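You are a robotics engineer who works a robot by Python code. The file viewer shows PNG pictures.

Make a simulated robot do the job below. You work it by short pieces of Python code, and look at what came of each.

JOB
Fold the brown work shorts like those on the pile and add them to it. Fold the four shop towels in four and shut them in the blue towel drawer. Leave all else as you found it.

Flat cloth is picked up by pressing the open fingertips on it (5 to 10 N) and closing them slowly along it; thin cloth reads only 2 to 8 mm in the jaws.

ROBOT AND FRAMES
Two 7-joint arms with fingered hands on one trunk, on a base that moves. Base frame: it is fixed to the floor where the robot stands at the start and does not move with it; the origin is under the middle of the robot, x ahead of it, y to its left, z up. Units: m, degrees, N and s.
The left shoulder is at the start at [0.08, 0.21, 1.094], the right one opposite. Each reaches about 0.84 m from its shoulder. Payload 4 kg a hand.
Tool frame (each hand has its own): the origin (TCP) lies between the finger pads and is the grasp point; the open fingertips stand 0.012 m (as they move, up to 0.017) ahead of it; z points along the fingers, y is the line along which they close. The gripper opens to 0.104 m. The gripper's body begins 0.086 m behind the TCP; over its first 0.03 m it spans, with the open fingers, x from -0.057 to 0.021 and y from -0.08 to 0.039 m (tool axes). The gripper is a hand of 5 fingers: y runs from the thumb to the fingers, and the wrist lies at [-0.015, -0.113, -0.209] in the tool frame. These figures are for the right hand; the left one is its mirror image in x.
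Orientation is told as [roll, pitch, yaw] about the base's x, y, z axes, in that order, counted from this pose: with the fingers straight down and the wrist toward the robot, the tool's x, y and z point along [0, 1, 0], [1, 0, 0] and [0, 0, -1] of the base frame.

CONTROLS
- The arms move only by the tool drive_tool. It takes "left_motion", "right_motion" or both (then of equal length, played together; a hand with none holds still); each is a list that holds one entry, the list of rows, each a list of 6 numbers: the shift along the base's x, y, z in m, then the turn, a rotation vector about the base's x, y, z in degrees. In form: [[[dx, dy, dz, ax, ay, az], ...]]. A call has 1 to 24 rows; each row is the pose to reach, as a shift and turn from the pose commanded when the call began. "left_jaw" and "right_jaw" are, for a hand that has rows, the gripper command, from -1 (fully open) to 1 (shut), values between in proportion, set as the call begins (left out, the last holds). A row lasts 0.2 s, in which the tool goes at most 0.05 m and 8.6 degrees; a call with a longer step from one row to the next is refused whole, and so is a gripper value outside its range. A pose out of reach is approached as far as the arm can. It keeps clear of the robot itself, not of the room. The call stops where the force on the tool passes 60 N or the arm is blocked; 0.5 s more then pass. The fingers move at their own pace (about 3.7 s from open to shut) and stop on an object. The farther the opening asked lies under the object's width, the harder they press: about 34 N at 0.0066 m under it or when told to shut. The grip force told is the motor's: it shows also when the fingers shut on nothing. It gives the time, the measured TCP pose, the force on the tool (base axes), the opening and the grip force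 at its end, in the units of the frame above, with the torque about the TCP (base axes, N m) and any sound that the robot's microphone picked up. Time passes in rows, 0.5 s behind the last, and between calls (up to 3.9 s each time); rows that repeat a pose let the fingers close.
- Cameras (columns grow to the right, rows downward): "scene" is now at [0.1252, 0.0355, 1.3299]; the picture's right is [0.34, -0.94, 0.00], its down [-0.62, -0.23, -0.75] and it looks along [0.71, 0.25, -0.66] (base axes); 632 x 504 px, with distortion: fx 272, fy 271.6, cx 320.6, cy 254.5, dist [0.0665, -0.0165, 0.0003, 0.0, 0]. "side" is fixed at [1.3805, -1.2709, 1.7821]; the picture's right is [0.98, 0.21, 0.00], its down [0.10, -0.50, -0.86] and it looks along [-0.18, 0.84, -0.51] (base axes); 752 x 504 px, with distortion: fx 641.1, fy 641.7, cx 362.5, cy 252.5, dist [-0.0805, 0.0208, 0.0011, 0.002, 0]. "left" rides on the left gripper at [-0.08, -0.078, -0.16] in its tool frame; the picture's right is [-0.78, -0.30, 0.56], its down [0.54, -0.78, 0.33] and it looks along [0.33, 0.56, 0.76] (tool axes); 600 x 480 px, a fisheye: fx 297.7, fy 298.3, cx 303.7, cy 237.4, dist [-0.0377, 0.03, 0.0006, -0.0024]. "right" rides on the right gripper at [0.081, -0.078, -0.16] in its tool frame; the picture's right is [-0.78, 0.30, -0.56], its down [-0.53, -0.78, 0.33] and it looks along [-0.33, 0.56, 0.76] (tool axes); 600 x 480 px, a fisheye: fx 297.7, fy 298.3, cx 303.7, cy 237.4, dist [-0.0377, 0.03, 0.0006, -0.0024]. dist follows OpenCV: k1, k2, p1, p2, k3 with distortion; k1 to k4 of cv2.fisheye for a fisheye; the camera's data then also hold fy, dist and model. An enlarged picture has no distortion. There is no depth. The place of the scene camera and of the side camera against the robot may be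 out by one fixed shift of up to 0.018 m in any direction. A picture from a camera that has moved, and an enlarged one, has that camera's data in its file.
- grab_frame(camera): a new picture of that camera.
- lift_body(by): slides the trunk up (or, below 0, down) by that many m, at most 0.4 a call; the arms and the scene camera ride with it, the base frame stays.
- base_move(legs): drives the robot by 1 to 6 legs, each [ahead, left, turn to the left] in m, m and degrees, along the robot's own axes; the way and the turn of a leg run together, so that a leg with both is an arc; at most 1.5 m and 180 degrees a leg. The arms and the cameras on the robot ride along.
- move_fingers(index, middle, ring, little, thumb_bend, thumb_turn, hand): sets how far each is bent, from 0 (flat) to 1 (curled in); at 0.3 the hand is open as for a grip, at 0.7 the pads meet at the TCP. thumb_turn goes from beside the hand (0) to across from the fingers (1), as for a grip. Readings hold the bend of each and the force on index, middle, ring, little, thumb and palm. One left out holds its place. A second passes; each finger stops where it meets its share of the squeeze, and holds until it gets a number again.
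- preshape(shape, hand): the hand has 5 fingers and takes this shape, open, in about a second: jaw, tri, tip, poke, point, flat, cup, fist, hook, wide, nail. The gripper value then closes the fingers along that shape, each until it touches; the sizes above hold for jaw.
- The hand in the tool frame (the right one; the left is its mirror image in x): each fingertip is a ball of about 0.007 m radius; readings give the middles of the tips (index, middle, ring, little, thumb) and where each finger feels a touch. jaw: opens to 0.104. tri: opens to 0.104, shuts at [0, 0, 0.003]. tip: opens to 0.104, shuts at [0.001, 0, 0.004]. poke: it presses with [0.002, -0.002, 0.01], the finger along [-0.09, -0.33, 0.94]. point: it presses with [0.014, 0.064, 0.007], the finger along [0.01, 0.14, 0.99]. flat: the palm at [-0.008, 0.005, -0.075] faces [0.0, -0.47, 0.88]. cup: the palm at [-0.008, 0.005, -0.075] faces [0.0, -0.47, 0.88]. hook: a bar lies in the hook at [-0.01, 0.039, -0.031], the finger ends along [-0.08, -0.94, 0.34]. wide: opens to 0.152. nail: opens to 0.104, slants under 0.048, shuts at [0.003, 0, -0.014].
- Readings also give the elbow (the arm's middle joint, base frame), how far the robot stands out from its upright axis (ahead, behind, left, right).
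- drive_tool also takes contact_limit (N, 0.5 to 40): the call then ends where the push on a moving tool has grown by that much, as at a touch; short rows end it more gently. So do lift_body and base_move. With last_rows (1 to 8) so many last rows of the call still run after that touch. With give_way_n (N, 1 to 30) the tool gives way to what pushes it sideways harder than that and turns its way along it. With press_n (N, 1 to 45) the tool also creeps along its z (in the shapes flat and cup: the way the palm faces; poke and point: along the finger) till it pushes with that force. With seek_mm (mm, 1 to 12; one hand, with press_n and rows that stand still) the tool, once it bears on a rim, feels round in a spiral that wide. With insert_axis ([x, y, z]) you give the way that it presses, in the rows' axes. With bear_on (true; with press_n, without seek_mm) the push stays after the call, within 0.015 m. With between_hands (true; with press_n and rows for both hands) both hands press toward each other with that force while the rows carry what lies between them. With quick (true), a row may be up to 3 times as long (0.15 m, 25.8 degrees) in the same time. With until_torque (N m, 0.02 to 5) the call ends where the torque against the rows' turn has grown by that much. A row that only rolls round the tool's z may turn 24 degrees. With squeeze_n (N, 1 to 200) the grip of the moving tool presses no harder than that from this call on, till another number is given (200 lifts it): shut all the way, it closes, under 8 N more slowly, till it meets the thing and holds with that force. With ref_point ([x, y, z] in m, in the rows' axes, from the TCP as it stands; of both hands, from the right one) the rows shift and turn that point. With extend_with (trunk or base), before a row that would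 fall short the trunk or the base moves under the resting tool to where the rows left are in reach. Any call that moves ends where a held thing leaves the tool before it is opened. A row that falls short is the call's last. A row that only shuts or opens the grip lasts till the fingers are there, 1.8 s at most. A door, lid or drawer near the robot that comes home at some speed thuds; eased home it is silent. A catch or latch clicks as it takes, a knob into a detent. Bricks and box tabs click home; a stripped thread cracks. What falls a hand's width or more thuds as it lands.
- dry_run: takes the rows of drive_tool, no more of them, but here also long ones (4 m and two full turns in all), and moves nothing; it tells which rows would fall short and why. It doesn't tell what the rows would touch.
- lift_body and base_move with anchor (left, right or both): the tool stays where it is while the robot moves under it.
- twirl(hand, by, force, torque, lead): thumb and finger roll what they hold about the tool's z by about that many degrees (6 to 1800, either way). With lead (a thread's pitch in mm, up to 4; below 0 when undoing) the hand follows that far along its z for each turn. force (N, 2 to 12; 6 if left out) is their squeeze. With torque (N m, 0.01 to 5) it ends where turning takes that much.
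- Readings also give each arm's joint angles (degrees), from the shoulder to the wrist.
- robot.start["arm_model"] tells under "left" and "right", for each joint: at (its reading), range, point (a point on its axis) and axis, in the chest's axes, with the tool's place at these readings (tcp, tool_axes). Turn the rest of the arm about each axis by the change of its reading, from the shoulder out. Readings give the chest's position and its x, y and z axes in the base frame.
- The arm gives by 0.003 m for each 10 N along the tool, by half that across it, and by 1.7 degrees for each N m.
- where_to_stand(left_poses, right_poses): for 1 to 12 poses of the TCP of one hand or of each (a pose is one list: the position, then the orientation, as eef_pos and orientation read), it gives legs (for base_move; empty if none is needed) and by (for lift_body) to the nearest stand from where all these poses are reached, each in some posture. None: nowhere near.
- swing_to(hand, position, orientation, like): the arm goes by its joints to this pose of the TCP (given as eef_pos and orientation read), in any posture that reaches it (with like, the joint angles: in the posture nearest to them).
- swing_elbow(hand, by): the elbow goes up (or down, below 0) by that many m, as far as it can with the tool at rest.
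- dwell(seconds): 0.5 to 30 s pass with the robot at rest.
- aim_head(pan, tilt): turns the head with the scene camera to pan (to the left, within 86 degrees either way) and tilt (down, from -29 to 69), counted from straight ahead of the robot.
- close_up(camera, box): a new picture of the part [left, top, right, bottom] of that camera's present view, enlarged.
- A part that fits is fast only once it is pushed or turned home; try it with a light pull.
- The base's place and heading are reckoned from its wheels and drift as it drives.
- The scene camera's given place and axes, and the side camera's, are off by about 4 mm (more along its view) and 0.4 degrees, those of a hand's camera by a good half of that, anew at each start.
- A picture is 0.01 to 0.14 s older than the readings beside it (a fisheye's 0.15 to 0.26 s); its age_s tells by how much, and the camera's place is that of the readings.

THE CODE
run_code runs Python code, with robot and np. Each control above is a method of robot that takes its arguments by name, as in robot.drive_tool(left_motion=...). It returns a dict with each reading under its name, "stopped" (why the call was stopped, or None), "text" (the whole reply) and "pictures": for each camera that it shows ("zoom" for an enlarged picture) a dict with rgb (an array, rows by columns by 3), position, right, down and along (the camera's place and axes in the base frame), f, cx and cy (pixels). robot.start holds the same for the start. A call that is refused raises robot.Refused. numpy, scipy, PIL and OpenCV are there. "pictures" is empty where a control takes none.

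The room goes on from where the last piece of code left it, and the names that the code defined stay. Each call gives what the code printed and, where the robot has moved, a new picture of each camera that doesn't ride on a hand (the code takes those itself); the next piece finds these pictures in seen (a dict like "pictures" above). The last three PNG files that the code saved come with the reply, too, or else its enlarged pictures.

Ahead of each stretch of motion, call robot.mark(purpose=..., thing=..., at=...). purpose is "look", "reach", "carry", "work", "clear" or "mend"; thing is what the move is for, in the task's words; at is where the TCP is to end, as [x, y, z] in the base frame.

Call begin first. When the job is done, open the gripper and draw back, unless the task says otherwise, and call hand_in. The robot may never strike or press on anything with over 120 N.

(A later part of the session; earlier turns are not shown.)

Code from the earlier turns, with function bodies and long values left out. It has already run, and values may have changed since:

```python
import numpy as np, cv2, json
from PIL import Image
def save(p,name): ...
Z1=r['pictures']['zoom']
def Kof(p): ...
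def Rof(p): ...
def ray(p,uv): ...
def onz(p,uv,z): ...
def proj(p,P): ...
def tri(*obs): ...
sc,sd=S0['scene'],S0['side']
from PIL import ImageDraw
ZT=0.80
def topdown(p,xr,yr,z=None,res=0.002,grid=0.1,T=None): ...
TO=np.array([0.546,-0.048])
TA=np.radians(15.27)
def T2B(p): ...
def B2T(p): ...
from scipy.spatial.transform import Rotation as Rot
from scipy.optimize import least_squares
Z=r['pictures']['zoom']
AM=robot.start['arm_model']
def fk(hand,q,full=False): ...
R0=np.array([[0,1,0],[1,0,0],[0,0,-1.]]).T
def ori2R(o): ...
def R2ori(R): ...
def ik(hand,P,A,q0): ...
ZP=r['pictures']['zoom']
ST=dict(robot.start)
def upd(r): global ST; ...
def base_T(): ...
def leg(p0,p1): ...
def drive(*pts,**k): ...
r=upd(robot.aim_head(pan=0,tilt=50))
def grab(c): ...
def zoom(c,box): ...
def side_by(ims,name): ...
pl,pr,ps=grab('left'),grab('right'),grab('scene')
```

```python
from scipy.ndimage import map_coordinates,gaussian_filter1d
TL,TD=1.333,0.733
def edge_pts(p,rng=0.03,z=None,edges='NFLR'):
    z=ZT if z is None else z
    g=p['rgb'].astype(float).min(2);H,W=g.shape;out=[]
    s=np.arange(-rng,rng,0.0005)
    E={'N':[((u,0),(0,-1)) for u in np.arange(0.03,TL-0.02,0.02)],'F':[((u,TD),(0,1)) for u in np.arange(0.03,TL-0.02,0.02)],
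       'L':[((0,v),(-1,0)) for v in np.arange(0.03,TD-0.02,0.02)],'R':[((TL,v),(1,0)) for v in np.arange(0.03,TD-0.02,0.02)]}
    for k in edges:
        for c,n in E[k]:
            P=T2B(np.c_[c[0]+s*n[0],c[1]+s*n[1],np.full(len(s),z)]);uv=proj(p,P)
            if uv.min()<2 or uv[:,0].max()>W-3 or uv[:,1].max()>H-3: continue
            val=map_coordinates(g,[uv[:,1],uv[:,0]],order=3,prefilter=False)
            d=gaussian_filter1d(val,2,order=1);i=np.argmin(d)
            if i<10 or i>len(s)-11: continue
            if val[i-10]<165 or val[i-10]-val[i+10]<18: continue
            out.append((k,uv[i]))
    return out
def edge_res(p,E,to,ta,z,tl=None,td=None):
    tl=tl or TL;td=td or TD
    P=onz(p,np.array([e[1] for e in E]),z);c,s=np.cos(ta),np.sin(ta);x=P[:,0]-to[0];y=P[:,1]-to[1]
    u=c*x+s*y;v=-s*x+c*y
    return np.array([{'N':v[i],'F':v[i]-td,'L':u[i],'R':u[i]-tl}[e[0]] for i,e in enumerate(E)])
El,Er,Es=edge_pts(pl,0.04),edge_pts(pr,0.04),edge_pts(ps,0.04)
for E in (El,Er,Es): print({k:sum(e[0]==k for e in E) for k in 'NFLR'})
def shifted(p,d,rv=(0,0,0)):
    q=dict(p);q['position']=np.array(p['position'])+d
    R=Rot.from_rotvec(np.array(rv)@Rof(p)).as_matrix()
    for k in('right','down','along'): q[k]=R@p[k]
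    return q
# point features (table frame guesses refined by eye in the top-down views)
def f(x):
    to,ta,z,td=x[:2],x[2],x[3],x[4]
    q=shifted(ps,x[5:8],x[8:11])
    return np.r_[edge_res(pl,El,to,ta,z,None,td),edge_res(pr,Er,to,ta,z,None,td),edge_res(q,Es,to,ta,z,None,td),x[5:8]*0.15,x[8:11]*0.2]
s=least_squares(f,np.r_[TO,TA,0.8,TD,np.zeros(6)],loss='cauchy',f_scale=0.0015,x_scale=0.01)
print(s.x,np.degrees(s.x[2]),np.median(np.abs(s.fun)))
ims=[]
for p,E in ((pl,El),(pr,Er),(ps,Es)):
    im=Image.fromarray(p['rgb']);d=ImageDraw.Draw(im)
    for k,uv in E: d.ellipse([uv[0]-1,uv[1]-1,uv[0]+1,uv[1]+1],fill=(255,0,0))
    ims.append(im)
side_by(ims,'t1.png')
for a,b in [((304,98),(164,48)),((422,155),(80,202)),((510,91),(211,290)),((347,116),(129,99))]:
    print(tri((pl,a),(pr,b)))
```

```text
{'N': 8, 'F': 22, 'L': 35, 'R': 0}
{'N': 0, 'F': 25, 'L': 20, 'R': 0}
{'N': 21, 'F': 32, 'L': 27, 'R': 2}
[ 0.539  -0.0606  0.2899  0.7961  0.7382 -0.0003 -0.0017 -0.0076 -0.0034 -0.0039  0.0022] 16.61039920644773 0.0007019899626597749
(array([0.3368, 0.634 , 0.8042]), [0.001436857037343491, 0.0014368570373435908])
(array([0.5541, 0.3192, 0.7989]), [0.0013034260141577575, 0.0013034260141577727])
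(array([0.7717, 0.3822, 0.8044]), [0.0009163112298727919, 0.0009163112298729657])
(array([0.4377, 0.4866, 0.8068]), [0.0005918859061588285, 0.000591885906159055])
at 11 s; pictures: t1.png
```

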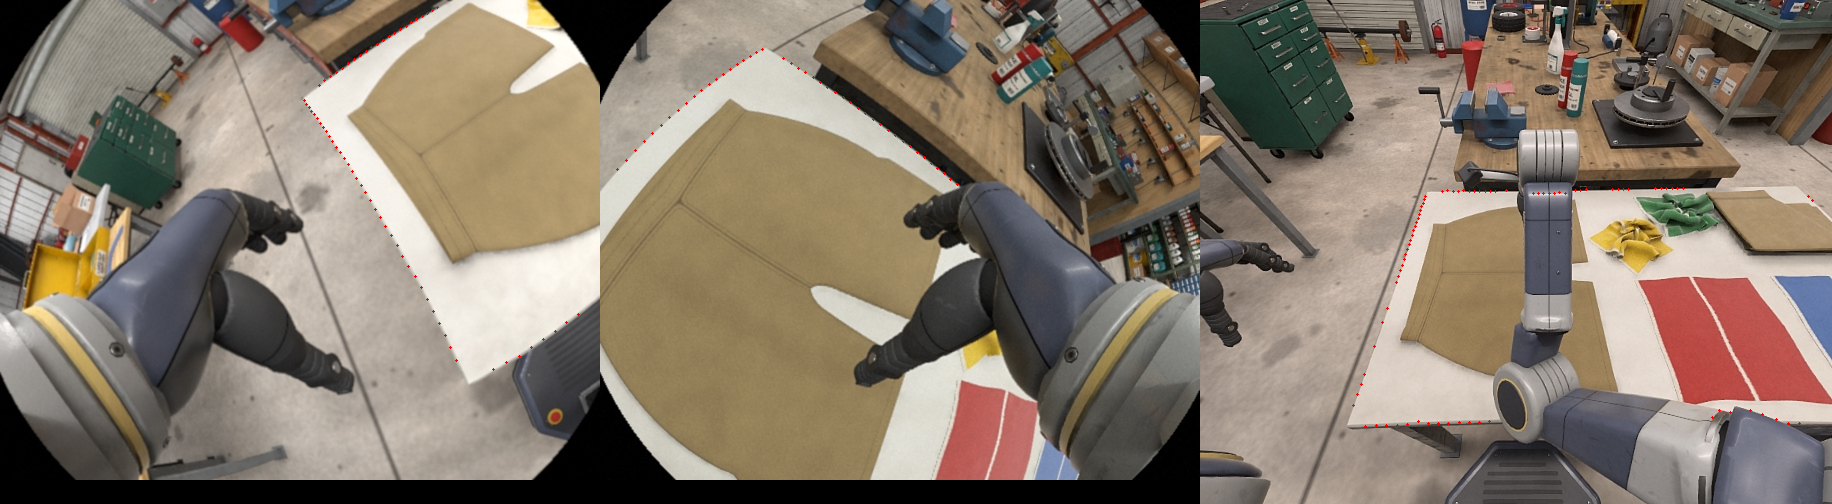

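```python
TO0,TA0=np.array([0.546,-0.048]),np.radians(15.27)
TO=s.x[:2].copy();TA=float(s.x[2]);ZT=0.797;TD=0.737
HS=np.array([0,0,-0.007]);HR=s.x[8:11].copy()
def Rz(a): return Rot.from_euler('z',a).as_matrix()
def fix(p,c):
    if c=='scene':
        return shifted(p,Rz(np.radians(ST['robot x, y, heading'][2]))@HS,HR)
    if c=='side':
        q=dict(p);R=Rz(TA-TA0)
        q['position']=R@(np.array(p['position'])-np.r_[TO0,0])+np.r_[TO,ZT-0.80]
        for k in('right','down','along'): q[k]=R@p[k]
        return q
    return p
def grab(c):
    r=robot.grab_frame(camera=c);upd(r);return fix(r['pictures'][c],c)
def zoom(c,box):
    return fix(robot.close_up(camera=c,box=[int(b) for b in box])['pictures']['zoom'],c)
def td(p,ur,vr,z=None,res=0.001,grid=0.05): return topdown(p,ur,vr,z=z,res=res,grid=grid,T=(TO,TA))
# hand orientation in the table frame: yaw 0 = fingers at the far side (+v); tilt>0 = tool z leans toward where the fingers are; roll about the closing axis
def HR_(yaw=0,tilt=0,roll=0):
    return Rz(np.radians(90+yaw))@Rot.from_euler('y',-tilt,degrees=True).as_matrix()@Rot.from_euler('x',roll,degrees=True).as_matrix()@R0
def pose(h):
    return B2T(np.array(ST[h+'_eef_pos'],float)),Rz(-TA)@ori2R(ST[h+'_orientation'])
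def ikT(h,P,R,q0,base=None,zc=None):
    b=base_T() if base is None else np.array(base,float);zc=ST['chest position'][2] if zc is None else zc
    M=Rz(-np.radians(b[2]))
    q,e,ea,el=ik(h,M@(np.array(P)-[b[0],b[1],zc]),M@R,np.array(q0,float))
    return np.round(q),round(e,3),round(ea,1),np.round(M.T@el+[b[0],b[1],zc],2)
print(base_T())
qL=[30,50,-40,90,40,-70,0];qR=[30,50,-40,90,40,-70,0]
for h,P,R,b in [('left',(0.095,0.535,0.81),HR_(),(0.33,-0.07,90)),('right',(0.50,0.65,0.81),HR_(),(0.33,-0.07,90)),
   ('left',(0.095,0.535,0.9),HR_(),(0.33,-0.07,90)),('right',(0.50,0.65,0.9),HR_(),(0.33,-0.07,90)),
   ('left',(0.095,0.43,0.95),HR_(0,10),(0.33,-0.07,90)),('right',(0.50,0.46,1.04),HR_(0,10),(0.33,-0.07,90)),
   ('left',(0.095,0.17,0.83),HR_(0,40),(0.33,-0.42,90)),('right',(0.50,0.05,0.83),HR_(0,40),(0.33,-0.42,90)),
   ('left',(0.095,0.17,0.83),HR_(0,20),(0.33,-0.32,90)),('right',(0.50,0.05,0.83),HR_(0,20),(0.33,-0.32,90))]:
    print(h,P,ikT(h,P,R,qL,b))
for h in('left','right'):
    print(h,fk(h,[0,0,0,90,0,0,0],True))
```

```text
[ 0.3417 -0.2156 89.0896]
left (0.095, 0.535, 0.81) (array([ 33.,  34., -45.,  73.,  17., -62.,  11.]), np.float64(0.0), np.float64(0.0), array([0.02, 0.13, 0.96]))
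right (0.5, 0.65, 0.81) (array([  9.,  57., -44.,  33.,  26., -47.,  18.]), np.float64(0.0), np.float64(0.0), array([0.6 , 0.25, 1.04]))
left (0.095, 0.535, 0.9) (array([ 34.,  42., -44.,  81.,  22., -76.,  13.]), np.float64(0.0), np.float64(0.0), array([0.  , 0.16, 0.98]))
right (0.5, 0.65, 0.9) (array([ 13.,  62., -43.,  45.,  26., -61.,  19.]), np.float64(0.0), np.float64(0.0), array([0.61, 0.26, 1.06]))
left (0.095, 0.43, 0.95) (array([ 44.,  21., -41., 115.,  13., -83.,   5.]), np.float64(0.0), np.float64(0.0), array([0.05, 0.07, 0.93]))
right (0.5, 0.46, 1.04) (array([ 29.,  46., -43., 111.,  17., -98.,  27.]), np.float64(0.0), np.float64(0.0), array([0.65, 0.18, 0.99]))
left (0.095, 0.17, 0.83) (array([ 42.,   3., -36.,  84.,  34., -12., -34.]), np.float64(0.0), np.float64(0.0), array([ 0.11, -0.35,  0.91]))
right (0.5, 0.05, 0.83) (array([ 19., -23., -18., 103.,  18.,  -4., -25.]), np.float64(0.0), np.float64(0.0), array([ 0.5 , -0.47,  0.94]))
left (0.095, 0.17, 0.83) (array([ 38.,  -8., -25., 106.,  13., -44., -19.]), np.float64(0.0), np.float64(0.0), array([ 0.15, -0.29,  0.92]))
right (0.5, 0.05, 0.83) (array([ 25., -38., -19., 122.,   4., -30., -19.]), np.float64(0.0), np.float64(0.0), array([ 0.46, -0.42,  0.99]))
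left (array([ 0.5938,  0.1938, -0.3138]), array([[-0.0001,  0.6003,  0.7998],
       [ 1.    , -0.0013,  0.0011],
       [ 0.0017,  0.7998, -0.6003]]), [array([0.0778, 0.2081, 0.0706]), array([0.0779, 0.2083, 0.0006]), array([ 0.0781,  0.2084, -0.0894]), array([ 0.0585,  0.2088, -0.2995]), array([ 0.1544,  0.2087, -0.2793]), array([ 0.3584,  0.2087, -0.2789]), array([ 0.4284,  0.2087, -0.2788])])
right (array([ 0.594 , -0.1963, -0.3143]), array([[-0.    ,  0.6003,  0.7997],
       [ 1.    , -0.0012,  0.0009],
       [ 0.0015,  0.7997, -0.6003]]), [array([ 0.0779, -0.2119,  0.0699]), array([ 0.078 , -0.2118, -0.0001]), array([ 0.0781, -0.2116, -0.0901]), array([ 0.0585, -0.2113, -0.3001]), array([ 0.1545, -0.2113, -0.28  ]), array([ 0.3585, -0.2113, -0.2795]), array([ 0.4286, -0.2113, -0.2794])])
at 11 s; pictures: none, as the robot has not moved
```

```python
def swing(h,P,R,like=None):
    k={} if like is None else {'like':[float(a) for a in like]}
    r=upd(robot.swing_to(hand=h,position=T2B(P).tolist(),orientation=R2ori(Rz(TA)@R).tolist(),**k));show(h,r);return r
def show(h,r=None):
    P,R=pose(h)
    print(h,'t',ST['t'],'P',P,'F',np.round(Rz(-TA)@np.array(ST[h+'_contact_force']),1),'w',ST[h+'_gripper_width'],'gf',ST[h+'_gripper_force'],'ff',ST[h+'_finger forces'],'q',np.round(ST[h+'_joint angles']).astype(int).tolist(),'stop',r and r['stopped'])
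def mark(purpose,thing,at): robot.mark(purpose=purpose,thing=thing,at=T2B(np.array(at,float)).tolist())
mark('reach','brown work shorts',(0.5,0.65,0.91))
swing('right',(0.51,0.50,0.92),HR_(),[13,62,-43,45,26,-61,19])
mark('reach','brown work shorts',(0.095,0.535,0.91))
swing('left',(0.105,0.39,0.92),HR_(),[34,42,-44,81,22,-76,13])
```

```text
right t 15.0 P [0.5097 0.4999 0.9203] F [-1.  -0.9 -0.3] w 0.1037 gf 0.0 ff [0.1, 0.0, 0.0, 0.0, 0.0, 0.1] q [14, 64, -46, 48, 29, -65, 20] stop None
left t 21.3 P [0.1053 0.3897 0.9198] F [-0.2 -0.2  0.1] w 0.1037 gf 0.1 ff [0.0, 0.0, 0.0, 0.0, 0.1, 0.1] q [35, 44, -44, 84, 23, -79, 14] stop None
at 21 s; pictures: scene, side
```

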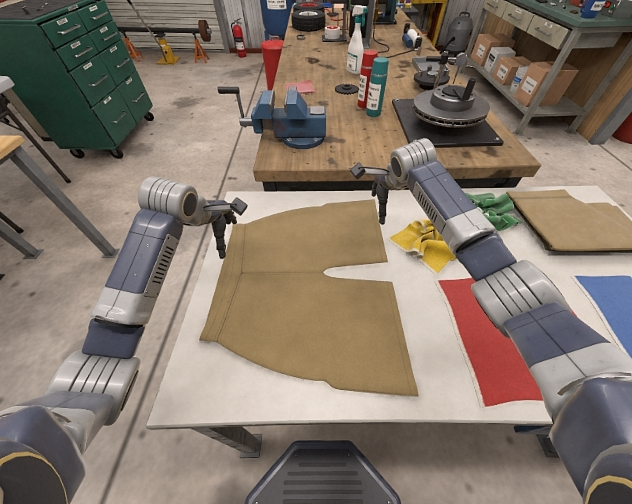

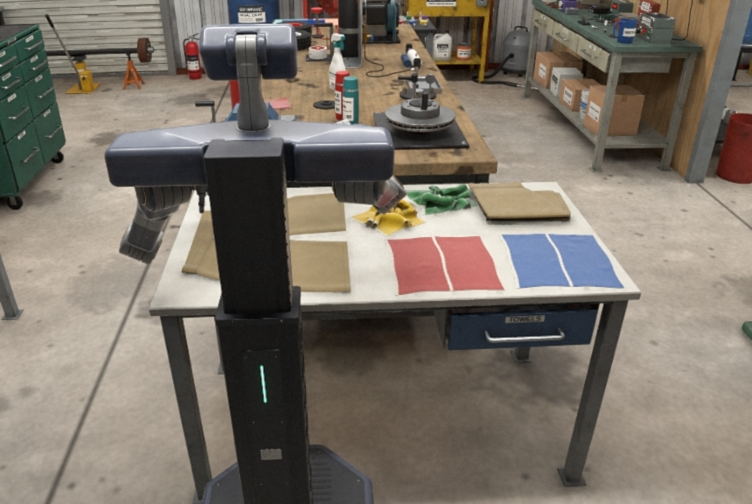

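```python
pz=zoom('scene',[180,185,440,405]); 
td(pz,(-0.05,0.65),(-0.05,0.78),z=ZT+0.006).save('t1.png')
p2=zoom('scene',[490,165,632,275]);save(p2,'z1.png')
mark('reach','brown work shorts',(0.5,0.65,0.91))
drive((0.415,-0.075,90))
def register(edges='NFLR',rng=0.03,p=None):
    global TO,TA
    p=p or grab('scene')
    for it,rg in enumerate((rng,0.015)):
        E=edge_pts(p,rg,edges=edges)
        b=T2B(base_T()[:2])
        f=lambda x: np.r_[edge_res(p,E,x[:2],x[2],ZT),(x[:2]-TO)*0.05,(x[2]-TA)*0.02]
        s=least_squares(f,np.r_[TO,TA],loss='cauchy',f_scale=0.002,x_scale=0.01)
        print('reg',s.x[:2]-TO,np.degrees(s.x[2]-TA),{k:sum(e[0]==k for e in E) for k in 'NFLR'},np.median(np.abs(s.fun)))
        TO=s.x[:2].copy();TA=float(s.x[2])
register()
print(base_T());show('left');show('right')
pl,pr=grab('left'),grab('right')
side_by([td(pl,(-0.05,0.35),(0.35,0.78),z=ZT+0.006),td(pr,(0.25,0.65),(0.35,0.78),z=ZT+0.006),td(grab('scene'),(-0.05,0.65),(0.35,0.78),z=ZT+0.006)],'t2.png')
```

```text
base [[0.141, -0.072, 0.91]] [ 0.4185 -0.0765 89.8896] None
reg [0.0012 0.004 ] -0.02784807683471118 {'N': 0, 'F': 39, 'L': 19, 'R': 2} 0.0005380884619119453
reg [-0.0008 -0.0001] -0.01068922367953177 {'N': 0, 'F': 39, 'L': 27, 'R': 3} 0.00030249466290474536
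[ 0.4171 -0.0799 89.9281]
left t 23.4 P [0.1692 0.5246 0.9203] F [0.2 1.2 1. ] w 0.1037 gf 0.0 ff [0.1, 0.1, 0.1, 0.1, 0.1, 0.1] q [35, 44, -44, 84, 23, -79, 14] stop None
right t 23.4 P [0.5724 0.6409 0.9205] F [ 0.5 -1.6  0.7] w 0.1037 gf 0.1 ff [0.1, 0.0, 0.0, 0.1, 0.0, 0.0] q [14, 63, -46, 49, 28, -65, 20] stop None
at 23 s; pictures: scene, side, t1.png, z1.png, t2.png
```

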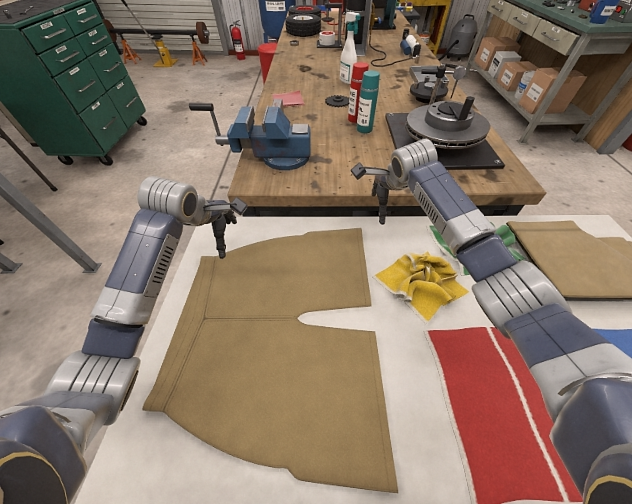

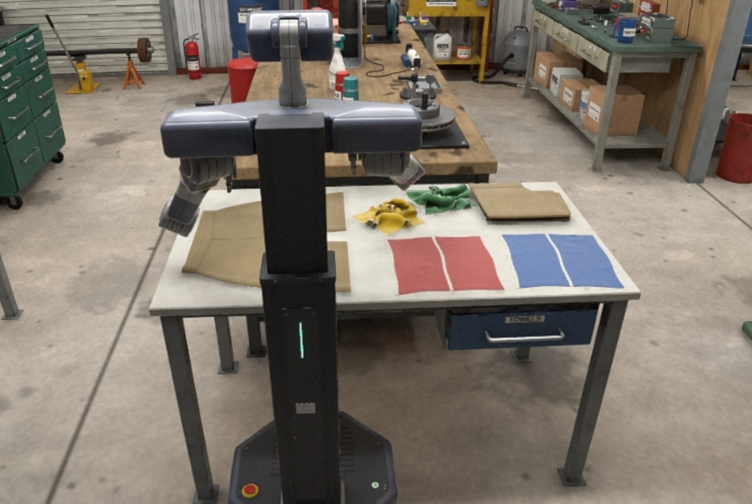

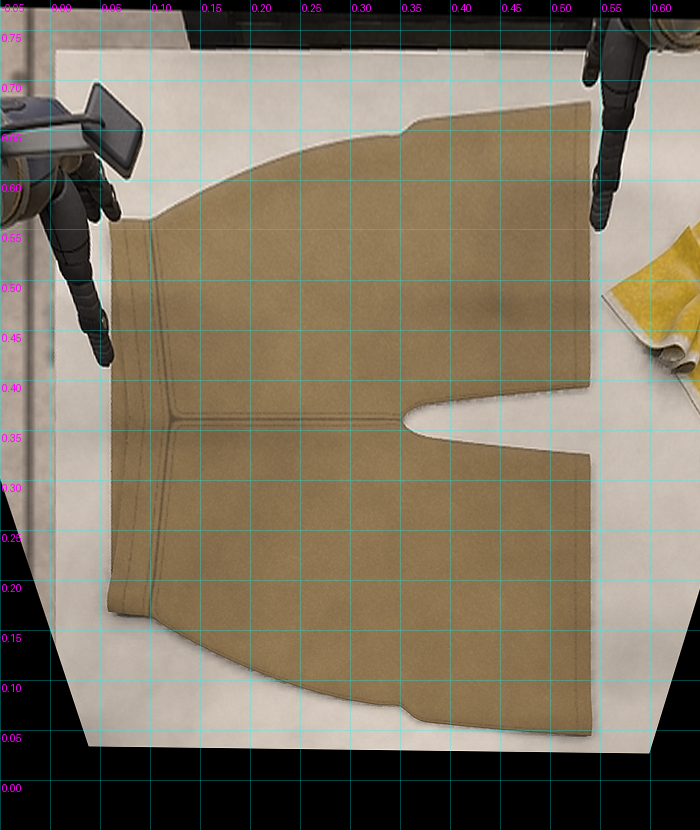

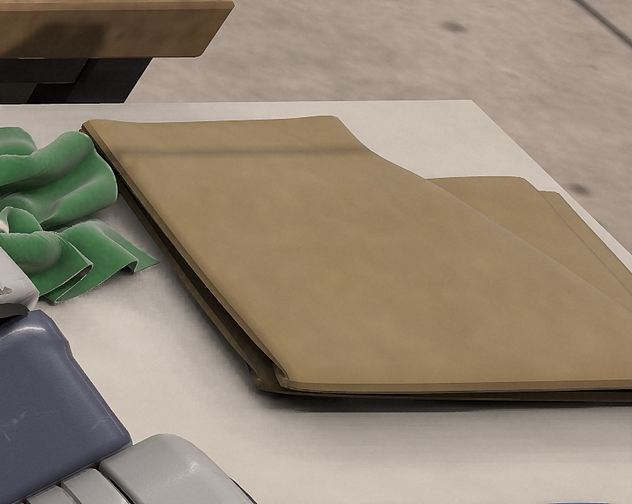

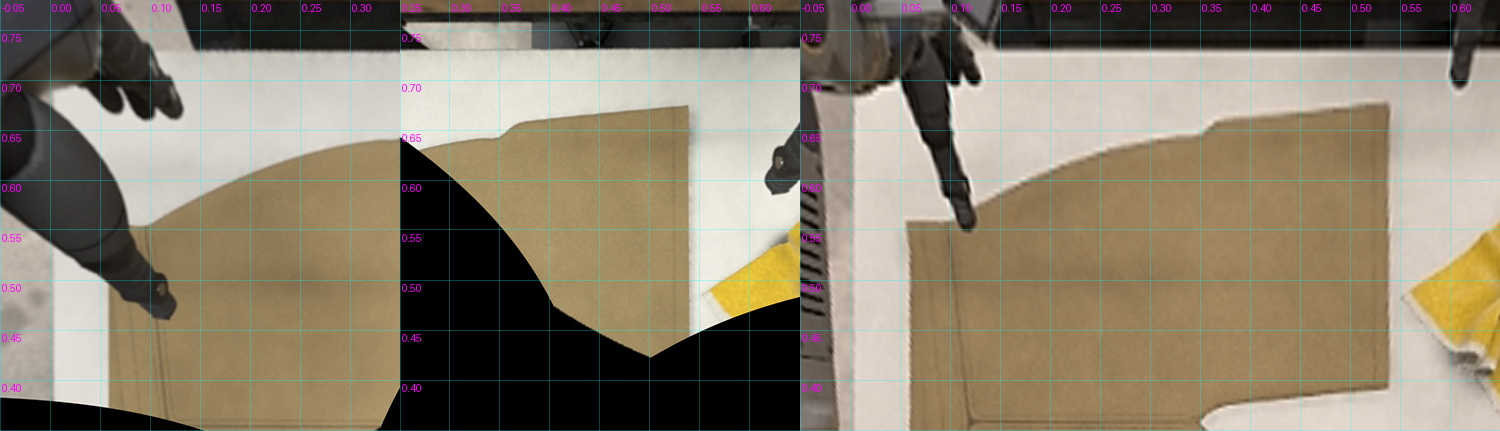

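```python
from scipy.interpolate import PchipInterpolator,CubicSpline
from scipy.spatial.transform import Slerp
def jaw(w): return float(np.clip(1-w/0.052,-1,1))
def rows_from(h,poses):
    P0,R0_=pose(h);M=Rz(TA);out=[]
    for P,R in poses:
        out.append(np.r_[M@(np.array(P)-P0),M@Rot.from_matrix(R@R0_.T).as_rotvec(degrees=True)].tolist())
    return out
def plan(paths,v=0.04,w=7.5,n=None,ease=True):
    """paths: {hand:[(P,R or None),...]} same count; smooth, common timing"""
    W={}
    for h,wp in paths.items():
        P0,Rr=pose(h);Ps=[P0];Rs=[Rr]
        for P,R in wp: Ps.append(np.array(P,float));Rs.append(Rs[-1] if R is None else R)
        W[h]=(np.array(Ps),Rot.from_matrix(np.array(Rs)))
    def cost(Ps,Rs): return np.maximum(np.linalg.norm(np.diff(Ps,axis=0),axis=1)/v,np.degrees((Rs[1:]*Rs[:-1].inv()).magnitude())/w)
    k=np.r_[0,np.cumsum(np.max([cost(*W[h]) for h in W],axis=0)+1e-4)]
    t=np.linspace(0,k[-1],400);t[-1]=k[-1]
    F={h:(PchipInterpolator(k,W[h][0]),Slerp(k,W[h][1])) for h in W}
    c=np.r_[0,np.cumsum(np.max([cost(F[h][0](t),F[h][1](t)) for h in W],axis=0)+1e-9)]
    N=max(int(np.ceil(c[-1]+(1.2 if ease and c[-1]>1 else 0))),1,n or 0)
    st=np.ones(N)
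    if ease and N>=3: st[0]=0.5;st[-1]=0.35
    if ease and N>=6: st[-2]=0.8
    sN=np.cumsum(st)/st.sum()*c[-1];tt=np.clip(np.interp(sN,c,t),0,k[-1])
    return {h:[(F[h][0](x),F[h][1](x).as_matrix()) for x in tt] for h in W}
def play(seq,jaws=None,quiet=False,**k):
    N=len(next(iter(seq.values())));nc=int(np.ceil(N/24));r=None
    for ci,idx in enumerate(np.array_split(np.arange(N),nc)):
        a={h+'_motion':[rows_from(h,[seq[h][i] for i in idx])] for h in seq}
        if jaws and ci==0: a.update({h+'_jaw':jaw(x) for h,x in jaws.items()})
        r=upd(robot.drive_tool(**a,**k))
        if r['stopped']: break
    if not quiet:
        for h in seq: show(h,r)
    return r
def move(paths,jaws=None,v=0.04,w=7.5,n=None,hold=0,ease=True,**k):
    seq=plan(paths,v,w,n,ease)
    for h in seq: seq[h]+= [seq[h][-1]]*hold
    return play(seq,jaws,**k)
def dry(paths,**k):
    seq=plan(paths,**k);N=len(next(iter(seq.values())));idx=np.unique(np.linspace(0,N-1,min(N,24)).round().astype(int))
    r=robot.dry_run(**{h+'_motion':[rows_from(h,[seq[h][i] for i in idx])] for h in seq});print(r['text']);return r
def tips(h):
    P,R=pose(h);return np.array(ST[h+'_fingertips'])@R.T+P
PL=np.array([0.093,0.530,0.83]);PR=np.array([0.497,0.644,0.83])
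pa={'left':[(PL+[0.012,0,0.04],HR_()),(PL,HR_())],'right':[(PR+[0.012,0,0.04],HR_(3)),(PR,HR_(4))]}
dry(pa)
mark('reach','brown work shorts',PR)
r=move(pa,{'left':0.05,'right':0.05},v=0.02,n=9)
print(ST['left_fingertips'],ST['right_fingertips']);print(tips('left'),tips('right'))
pl,pr=grab('left'),grab('right');side_by([pl,pr],'h.png')
```

```text
every row is in reach
left fingertips at the last pose, as now bent (base frame): [[0.466, 0.535, 0.827], [0.449, 0.531, 0.826], [0.433, 0.527, 0.83], [0.419, 0.52, 0.849], [0.494, 0.421, 0.828]]
right fingertips at the last pose, as now bent (base frame): [[0.806, 0.754, 0.827], [0.821, 0.761, 0.826], [0.837, 0.767, 0.83], [0.852, 0.771, 0.849], [0.853, 0.647, 0.828]]
left t 25.6 P [0.0921 0.5302 0.8292] F [0.1 0.4 0.2] w 0.0499 gf 0.1 ff [0.0, 0.0, 0.0, 0.1, 0.0, 0.0] q [42, 38, -42, 71, 26, -63, -2] stop None
right t 25.6 P [0.4962 0.6441 0.8301] F [ 0.7  0.2 -0.1] w 0.0502 gf 0.0 ff [0.1, 0.1, 0.1, 0.1, 0.0, 0.0] q [2, 60, -47, 33, 25, -50, 23] stop None
[[-0.0064, 0.032, 0.0045], [0.0111, 0.0328, 0.0033], [0.0273, 0.0335, 0.0001], [0.0424, 0.0344, -0.0112], [0.0, -0.0328, 0.0032]] [[0.0056, 0.0315, 0.0044], [-0.0114, 0.0321, 0.0037], [-0.027, 0.033, 0.0001], [-0.0421, 0.0351, -0.0124], [-0.0007, -0.0329, 0.0028]]
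[[0.0984 0.5622 0.8246]
 [0.0809 0.5629 0.8257]
 [0.0647 0.5636 0.8288]
 [0.0496 0.5645 0.8401]
 [0.0922 0.4974 0.8261]] [[0.4883 0.6751 0.8255]
 [0.5053 0.677  0.8263]
 [0.5207 0.679  0.8299]
 [0.5356 0.6823 0.8425]
 [0.4993 0.6114 0.8275]]
at 26 s; pictures: scene, side, h.png
```

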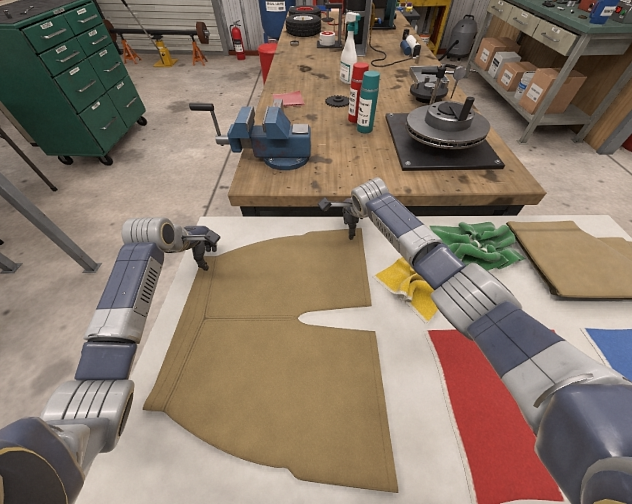

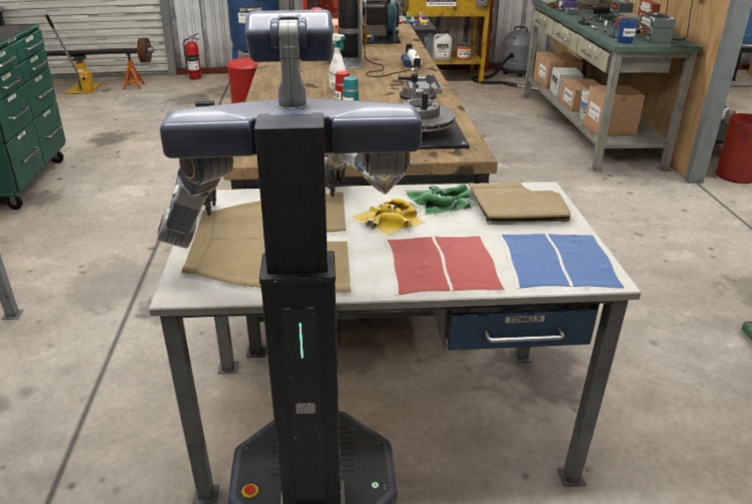

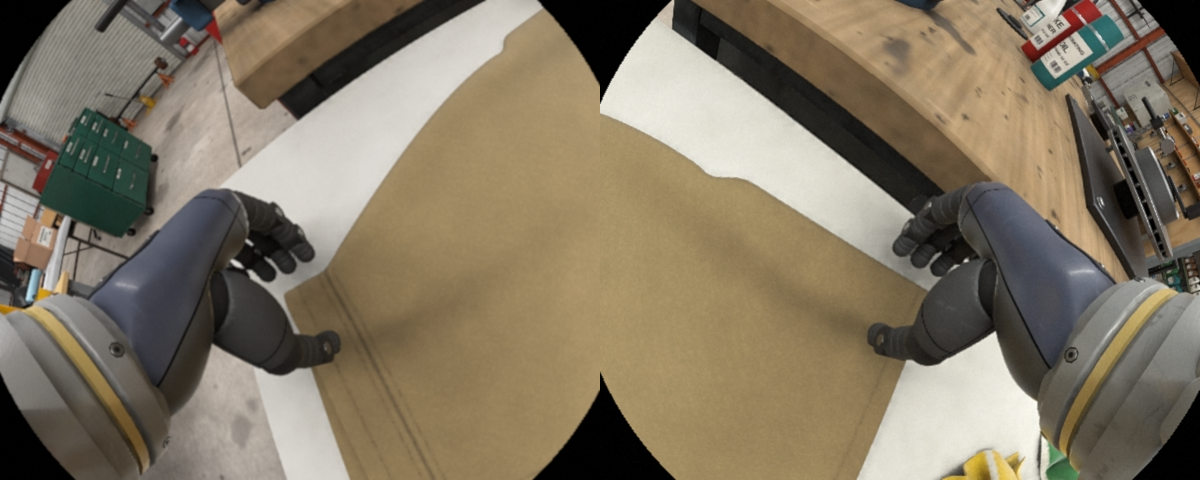

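```python
def press(hs,f=7,n=6,dz=0.0,**k):
    seq={h:[(pose(h)[0]+[0,0,dz*min(1,(i+1)/2)],pose(h)[1]) for i in range(n)] for h in hs}
    return play(seq,press_n=f,**k)
mark('work','brown work shorts',PR-[0,0,0.02])
r=press(['left','right'],7,n=8,dz=-0.010)
print(r['text']);print(tips('left'),tips('right'))
def handzoom(name='h.png',hs=('left','right')):
    side_by([zoom(h,[200,170,450,390] if h=='left' else [160,170,410,390]) for h in hs],name)
handzoom()
```

```text
left t 27.6 P [0.0926 0.5301 0.8133] F [-0.2 -0.1  7. ] w 0.0507 gf 0.0 ff [0.0, 0.0, 0.0, 0.0, 0.1, 0.0] q [41, 38, -42, 69, 26, -61, -2] stop None
right t 27.6 P [0.4963 0.6444 0.8126] F [ 0.4 -0.1  7.5] w 0.0507 gf 0.0 ff [0.1, 0.0, 0.0, 0.0, 0.1, 0.0] q [0, 60, -46, 28, 26, -47, 22] stop None
t: 27.6
left_eef_pos: [0.4769, 0.4778, 0.8133]
left_orientation: [-0.2, 0.2, 106.7]
left_contact_force: [-0.2, -0.2, 7.0]
left_mean force: [0.22, 0.16, 6.2]
left_torque: [-0.49, -0.1, 0.02]
left_gripper_width: 0.0507
left_gripper_force: 0.0
left_shape: jaw
left_bend: [0.51, 0.51, 0.51, 0.51, 0.51, 1.0]
left_finger forces: [0.0, 0.0, 0.0, 0.0, 0.1, 0.0]
left_fingertips: [[-0.0064, 0.032, 0.0045], [0.0111, 0.0328, 0.0033], [0.0273, 0.0335, 0.0001], [0.0424, 0.0344, -0.0112], [0.0, -0.0328, 0.0032]]
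left_joint angles: [40.9, 37.5, -41.9, 68.6, 25.8, -60.8, -2.3]
left_elbow: [0.582, 0.082, 0.966]
right_eef_pos: [0.8312, 0.7025, 0.8126]
right_orientation: [-0.1, 0.4, 110.8]
right_contact_force: [0.4, 0.0, 7.5]
right_mean force: [-0.07, -0.26, 5.96]
right_torque: [-0.4, -0.24, 0.1]
right_gripper_width: 0.0507
right_gripper_force: 0.0
right_shape: jaw
right_bend: [0.51, 0.51, 0.51, 0.51, 0.52, 1.0]
right_finger forces: [0.1, 0.0, 0.0, 0.0, 0.1, 0.0]
right_fingertips: [[0.0056, 0.0315, 0.0044], [-0.0114, 0.0321, 0.0037], [-0.027, 0.033, 0.0001], [-0.0421, 0.0351, -0.0124], [-0.001, -0.0328, 0.0026]]
right_joint angles: [-0.2, 60.5, -46.0, 28.1, 25.9, -46.6, 22.4]
right_elbow: [1.075, 0.37, 1.053]
left joints allow a turn about the tool's z of: [80.0, -110.0]
right joints allow a turn about the tool's z of: [30.0, -30.0]
trunk travel left (down, up): [-0.588, 0.252]
robot x, y, heading: [0.9619, -0.0143, 106.6]
stands out: [0.79, 0.27, 0.39, 0.3]
chest position: [0.9565, -0.0125, 1.2133]
chest axes: [[-0.2882, 0.9576, -0.0017], [-0.9576, -0.2882, -0.0004], [-0.0008, 0.0015, 1.0]]
head pan, tilt: [-0.1, 50.0]
[[0.0989 0.5621 0.8087]
 [0.0814 0.5629 0.8098]
 [0.0652 0.5636 0.813 ]
 [0.0501 0.5645 0.8242]
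 [0.0927 0.4973 0.8102]] [[0.4884 0.6754 0.808 ]
 [0.5053 0.6773 0.8087]
 [0.5208 0.6793 0.8123]
 [0.5356 0.6826 0.8248]
 [0.4997 0.6118 0.8102]]
at 28 s; pictures: scene, side, h.png
```

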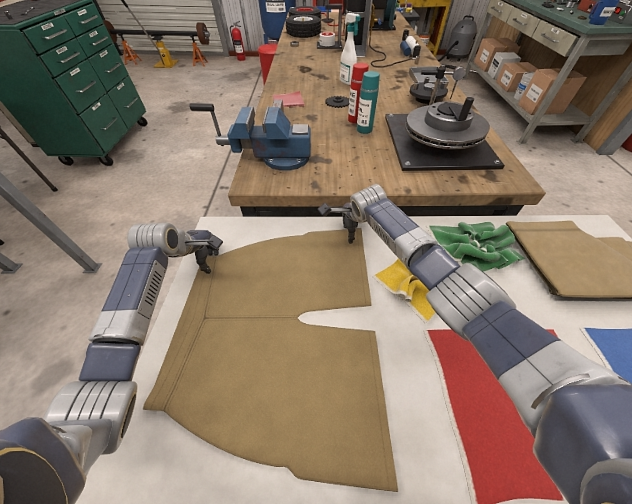

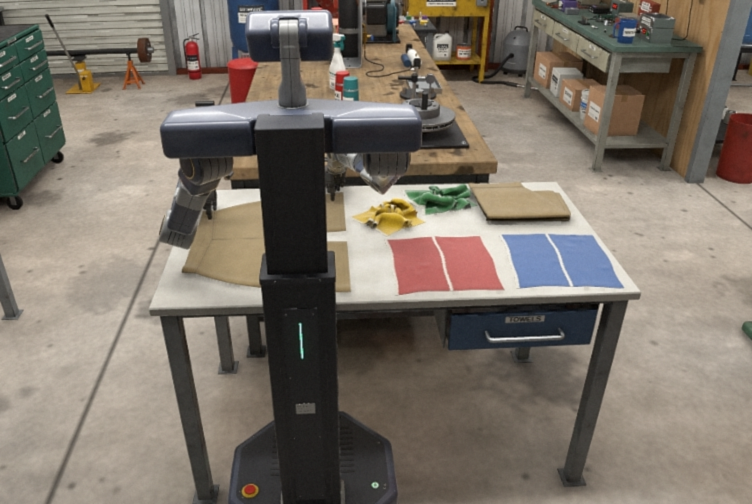

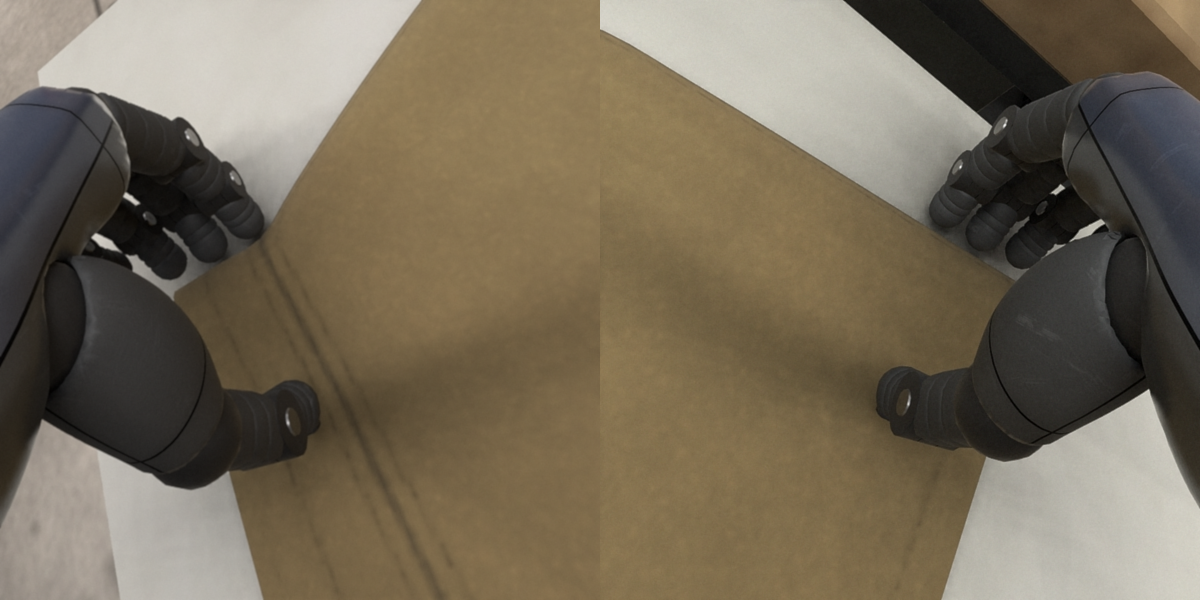

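```python
def tiltR(R,a): # about the tool's x; a>0 lifts the fingers' side
    return R@Rot.from_euler('x',-a,degrees=True).as_matrix()
print(tiltR(HR_(),10)-HR_(0,10))
def pinch(hs,shift=None,f=7,tilt=0,extra=3,**k):
    seq={};ws={h:ST[h+'_gripper_width'] for h in hs}
    n=int(np.ceil(max(ws.values())/0.104*3.7/0.2))
    for h in hs:
        P,R=pose(h);y=R[:,1].copy();y[2]=0;y/=np.linalg.norm(y)
        sh=(shift[h] if isinstance(shift,dict) else shift) or 0   # -1: thumb stays, +1: fingers stay
        d=y*sh*(ws[h]-0.006)/2
        seq[h]=[(P+d*min(1,(i+1)/n),tiltR(R,tilt*min(1,(i+1)/2))) for i in range(n+extra)]
    return play(seq,{h:0 for h in hs},press_n=f,**k)
mark('work','brown work shorts',PR-[0,0.022,0.018])
r=pinch(['left','right'],-1,tilt=-2)
print(tips('left'),tips('right'))
handzoom()
```

```text
[[0. 0. 0.]
 [0. 0. 0.]
 [0. 0. 0.]]
left t 30.7 P [0.093  0.5076 0.8134] F [ 0.5 -0.2  6.3] w 0.0 gf 34.1 ff [0.0, 0.0, 0.0, 0.1, 0.0, 0.1] q [43, 35, -42, 73, 25, -64, -3] stop None
right t 30.7 P [0.4961 0.6234 0.814 ] F [-0.3  2.   7.8] w 0.0 gf 34.1 ff [0.0, 0.0, 0.0, 0.0, 0.0, 0.0] q [3, 57, -47, 37, 24, -52, 24] stop None
[[0.0996 0.5114 0.8088]
 [0.0856 0.5125 0.8088]
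 [0.0646 0.5069 0.8139]
 [0.051  0.5084 0.825 ]
 [0.0927 0.4966 0.8111]] [[0.4895 0.6267 0.8089]
 [0.5067 0.6251 0.8084]
 [0.5223 0.6251 0.8124]
 [0.5378 0.6294 0.8259]
 [0.4951 0.6126 0.8121]]
at 31 s; pictures: scene, side, h.png
```

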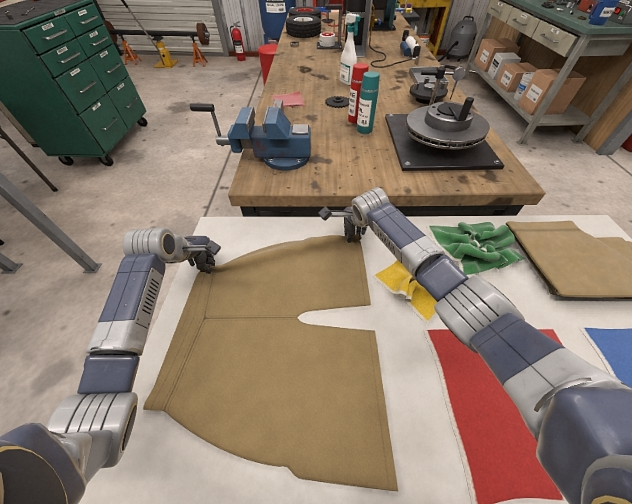

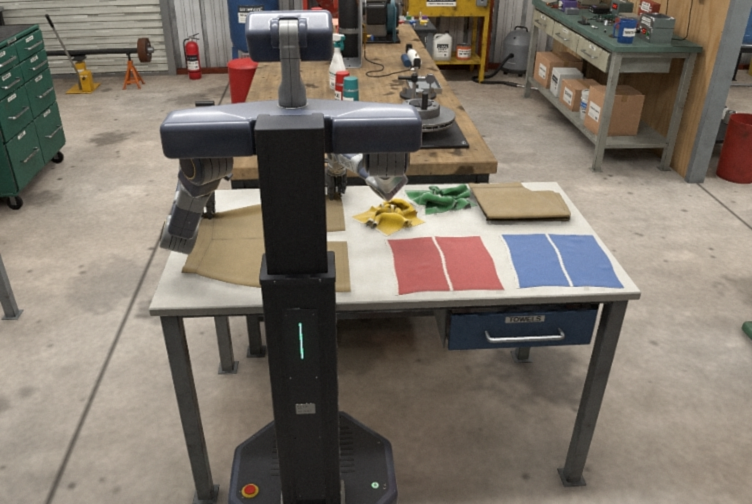

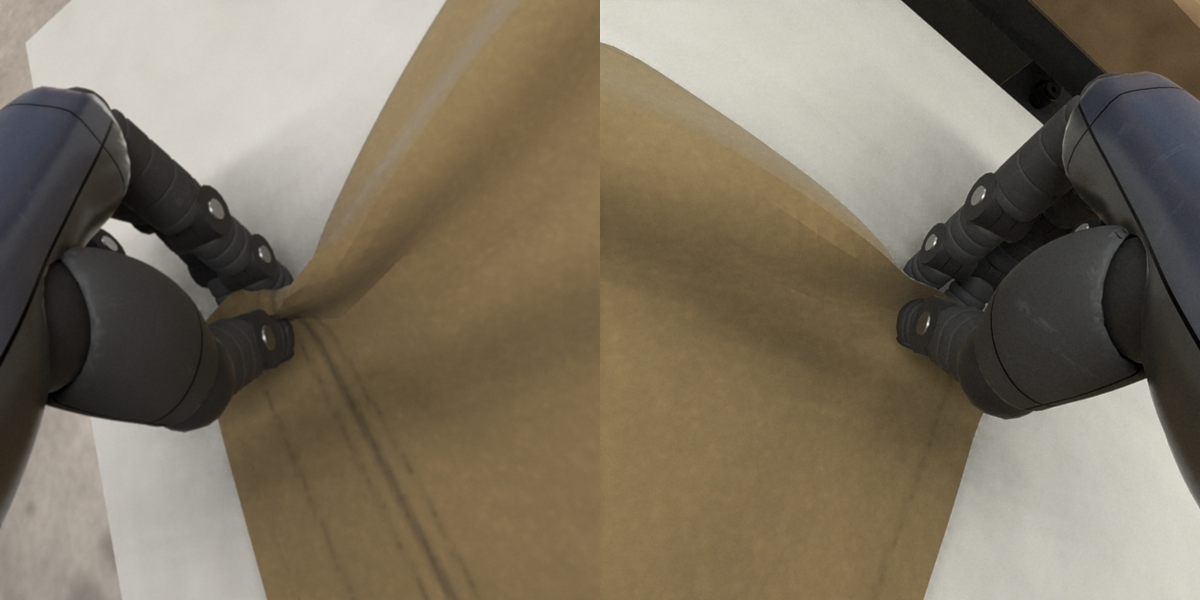

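```python
mark('work','brown work shorts',(0.496,0.07,0.83))
r=move({'left':[((0.093,0.503,0.845),HR_(0,2)),((0.093,0.485,0.892),HR_(0,8))],
        'right':[((0.496,0.605,0.885),HR_(4,2)),((0.496,0.535,0.995),HR_(2,8))]},v=0.028)
handzoom()
save(zoom('scene',[120,130,450,430]),'z1.png')
save(zoom('side',[150,110,400,310]),'z2.png')
```

```text
left t 33.0 P [0.0925 0.4854 0.8882] F [ 1.4 -0.2 -0.8] w 0.0 gf 34.1 ff [0.0, 0.0, 0.0, 0.0, 0.0, 0.1] q [50, 29, -40, 92, 23, -69, -4] stop None
right t 33.0 P [0.4989 0.5329 0.9881] F [-0.1  0.9 -0.9] w 0.0 gf 34.1 ff [0.0, 0.1, 0.0, 0.0, 0.0, 0.0] q [16, 52, -48, 88, 14, -85, 35] stop None
at 34 s; pictures: scene, side, h.png, z1.png, z2.png
```

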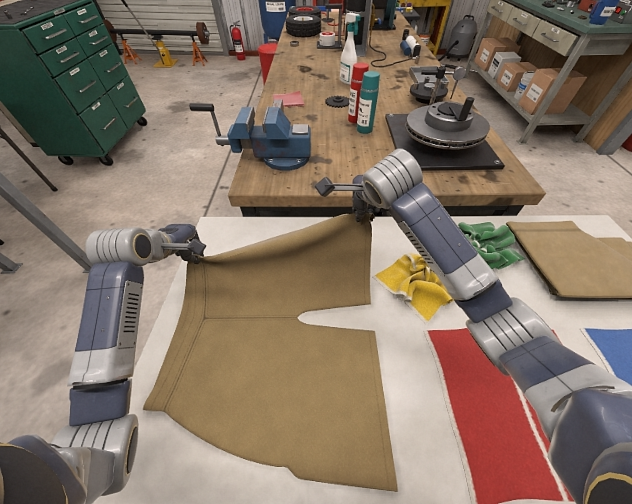

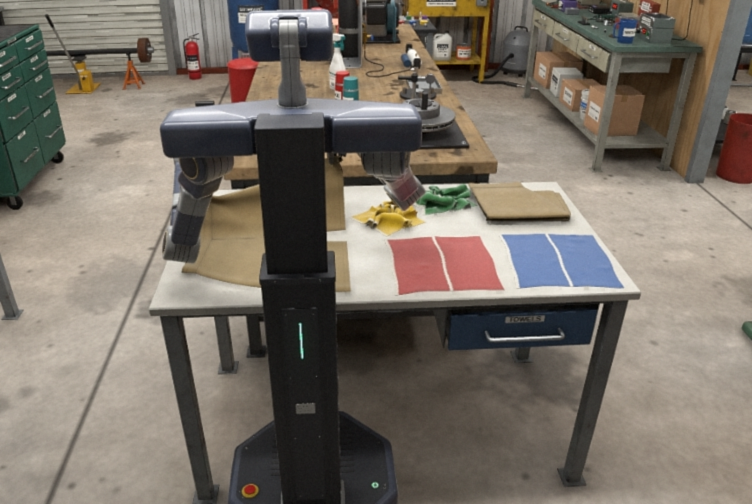

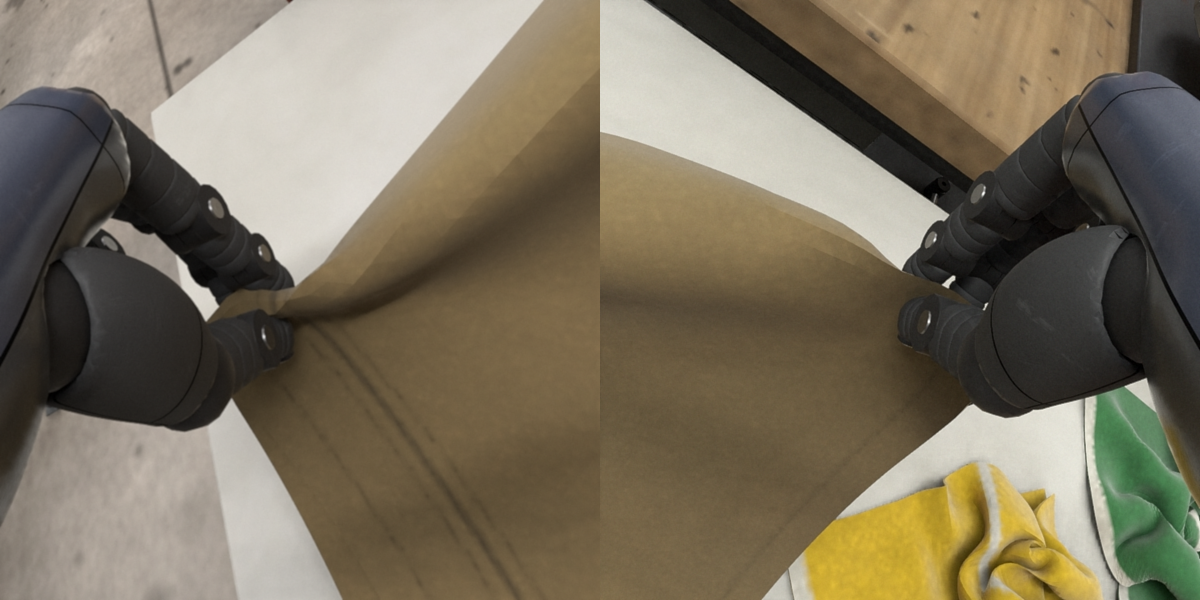

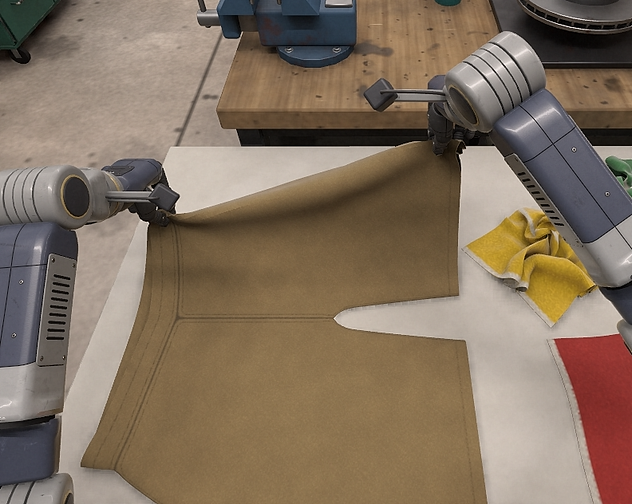

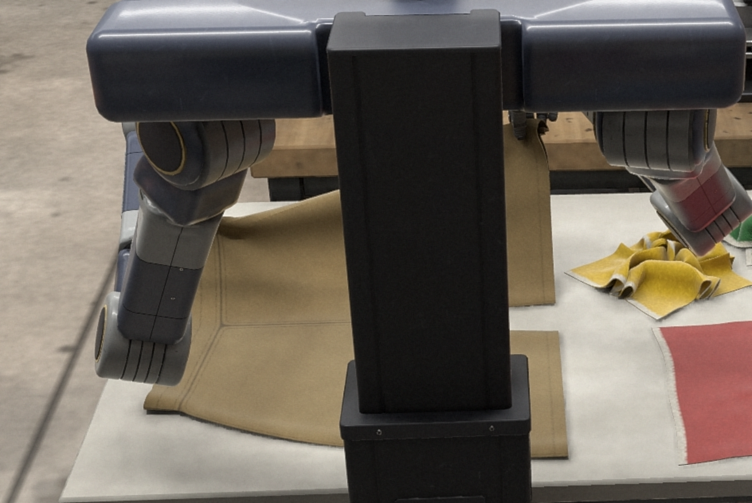

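```python
b=base_T()
drive((b[0],b[1]-0.25,b[2]))
register()
show('left');show('right')
handzoom()
ps=grab('scene')
td(zoom('scene',[130,170,470,440]),(-0.05,0.65),(-0.05,0.78),z=ZT+0.008).save('t1.png')
save(zoom('side',[150,110,400,310]),'z2.png')
```

```text
base [[-0.25, 0.0, 0.0]] [ 0.4127 -0.3294 90.5281] None
reg [ 0.0002 -0.003 ] 0.1369742964504926 {'N': 24, 'F': 50, 'L': 25, 'R': 14} 0.0006106347809894386
reg [ 0.0004 -0.0002] 0.01794312953931163 {'N': 27, 'F': 48, 'L': 27, 'R': 16} 0.0006089449037998129
left t 36.2 P [0.0924 0.2334 0.8877] F [ 0.5  1.8 -0.1] w 0.0 gf 33.2 ff [0.1, 0.1, 0.1, 0.1, 0.0, 0.1] q [50, 29, -40, 92, 23, -69, -4] stop None
right t 36.2 P [0.498  0.2816 0.9875] F [-0.7  1.1 -2. ] w 0.0 gf 33.9 ff [0.0, 0.0, 0.0, 0.0, 0.1, 0.0] q [16, 52, -48, 88, 14, -85, 35] stop None
at 37 s; pictures: scene, side, h.png, t1.png, z2.png
```

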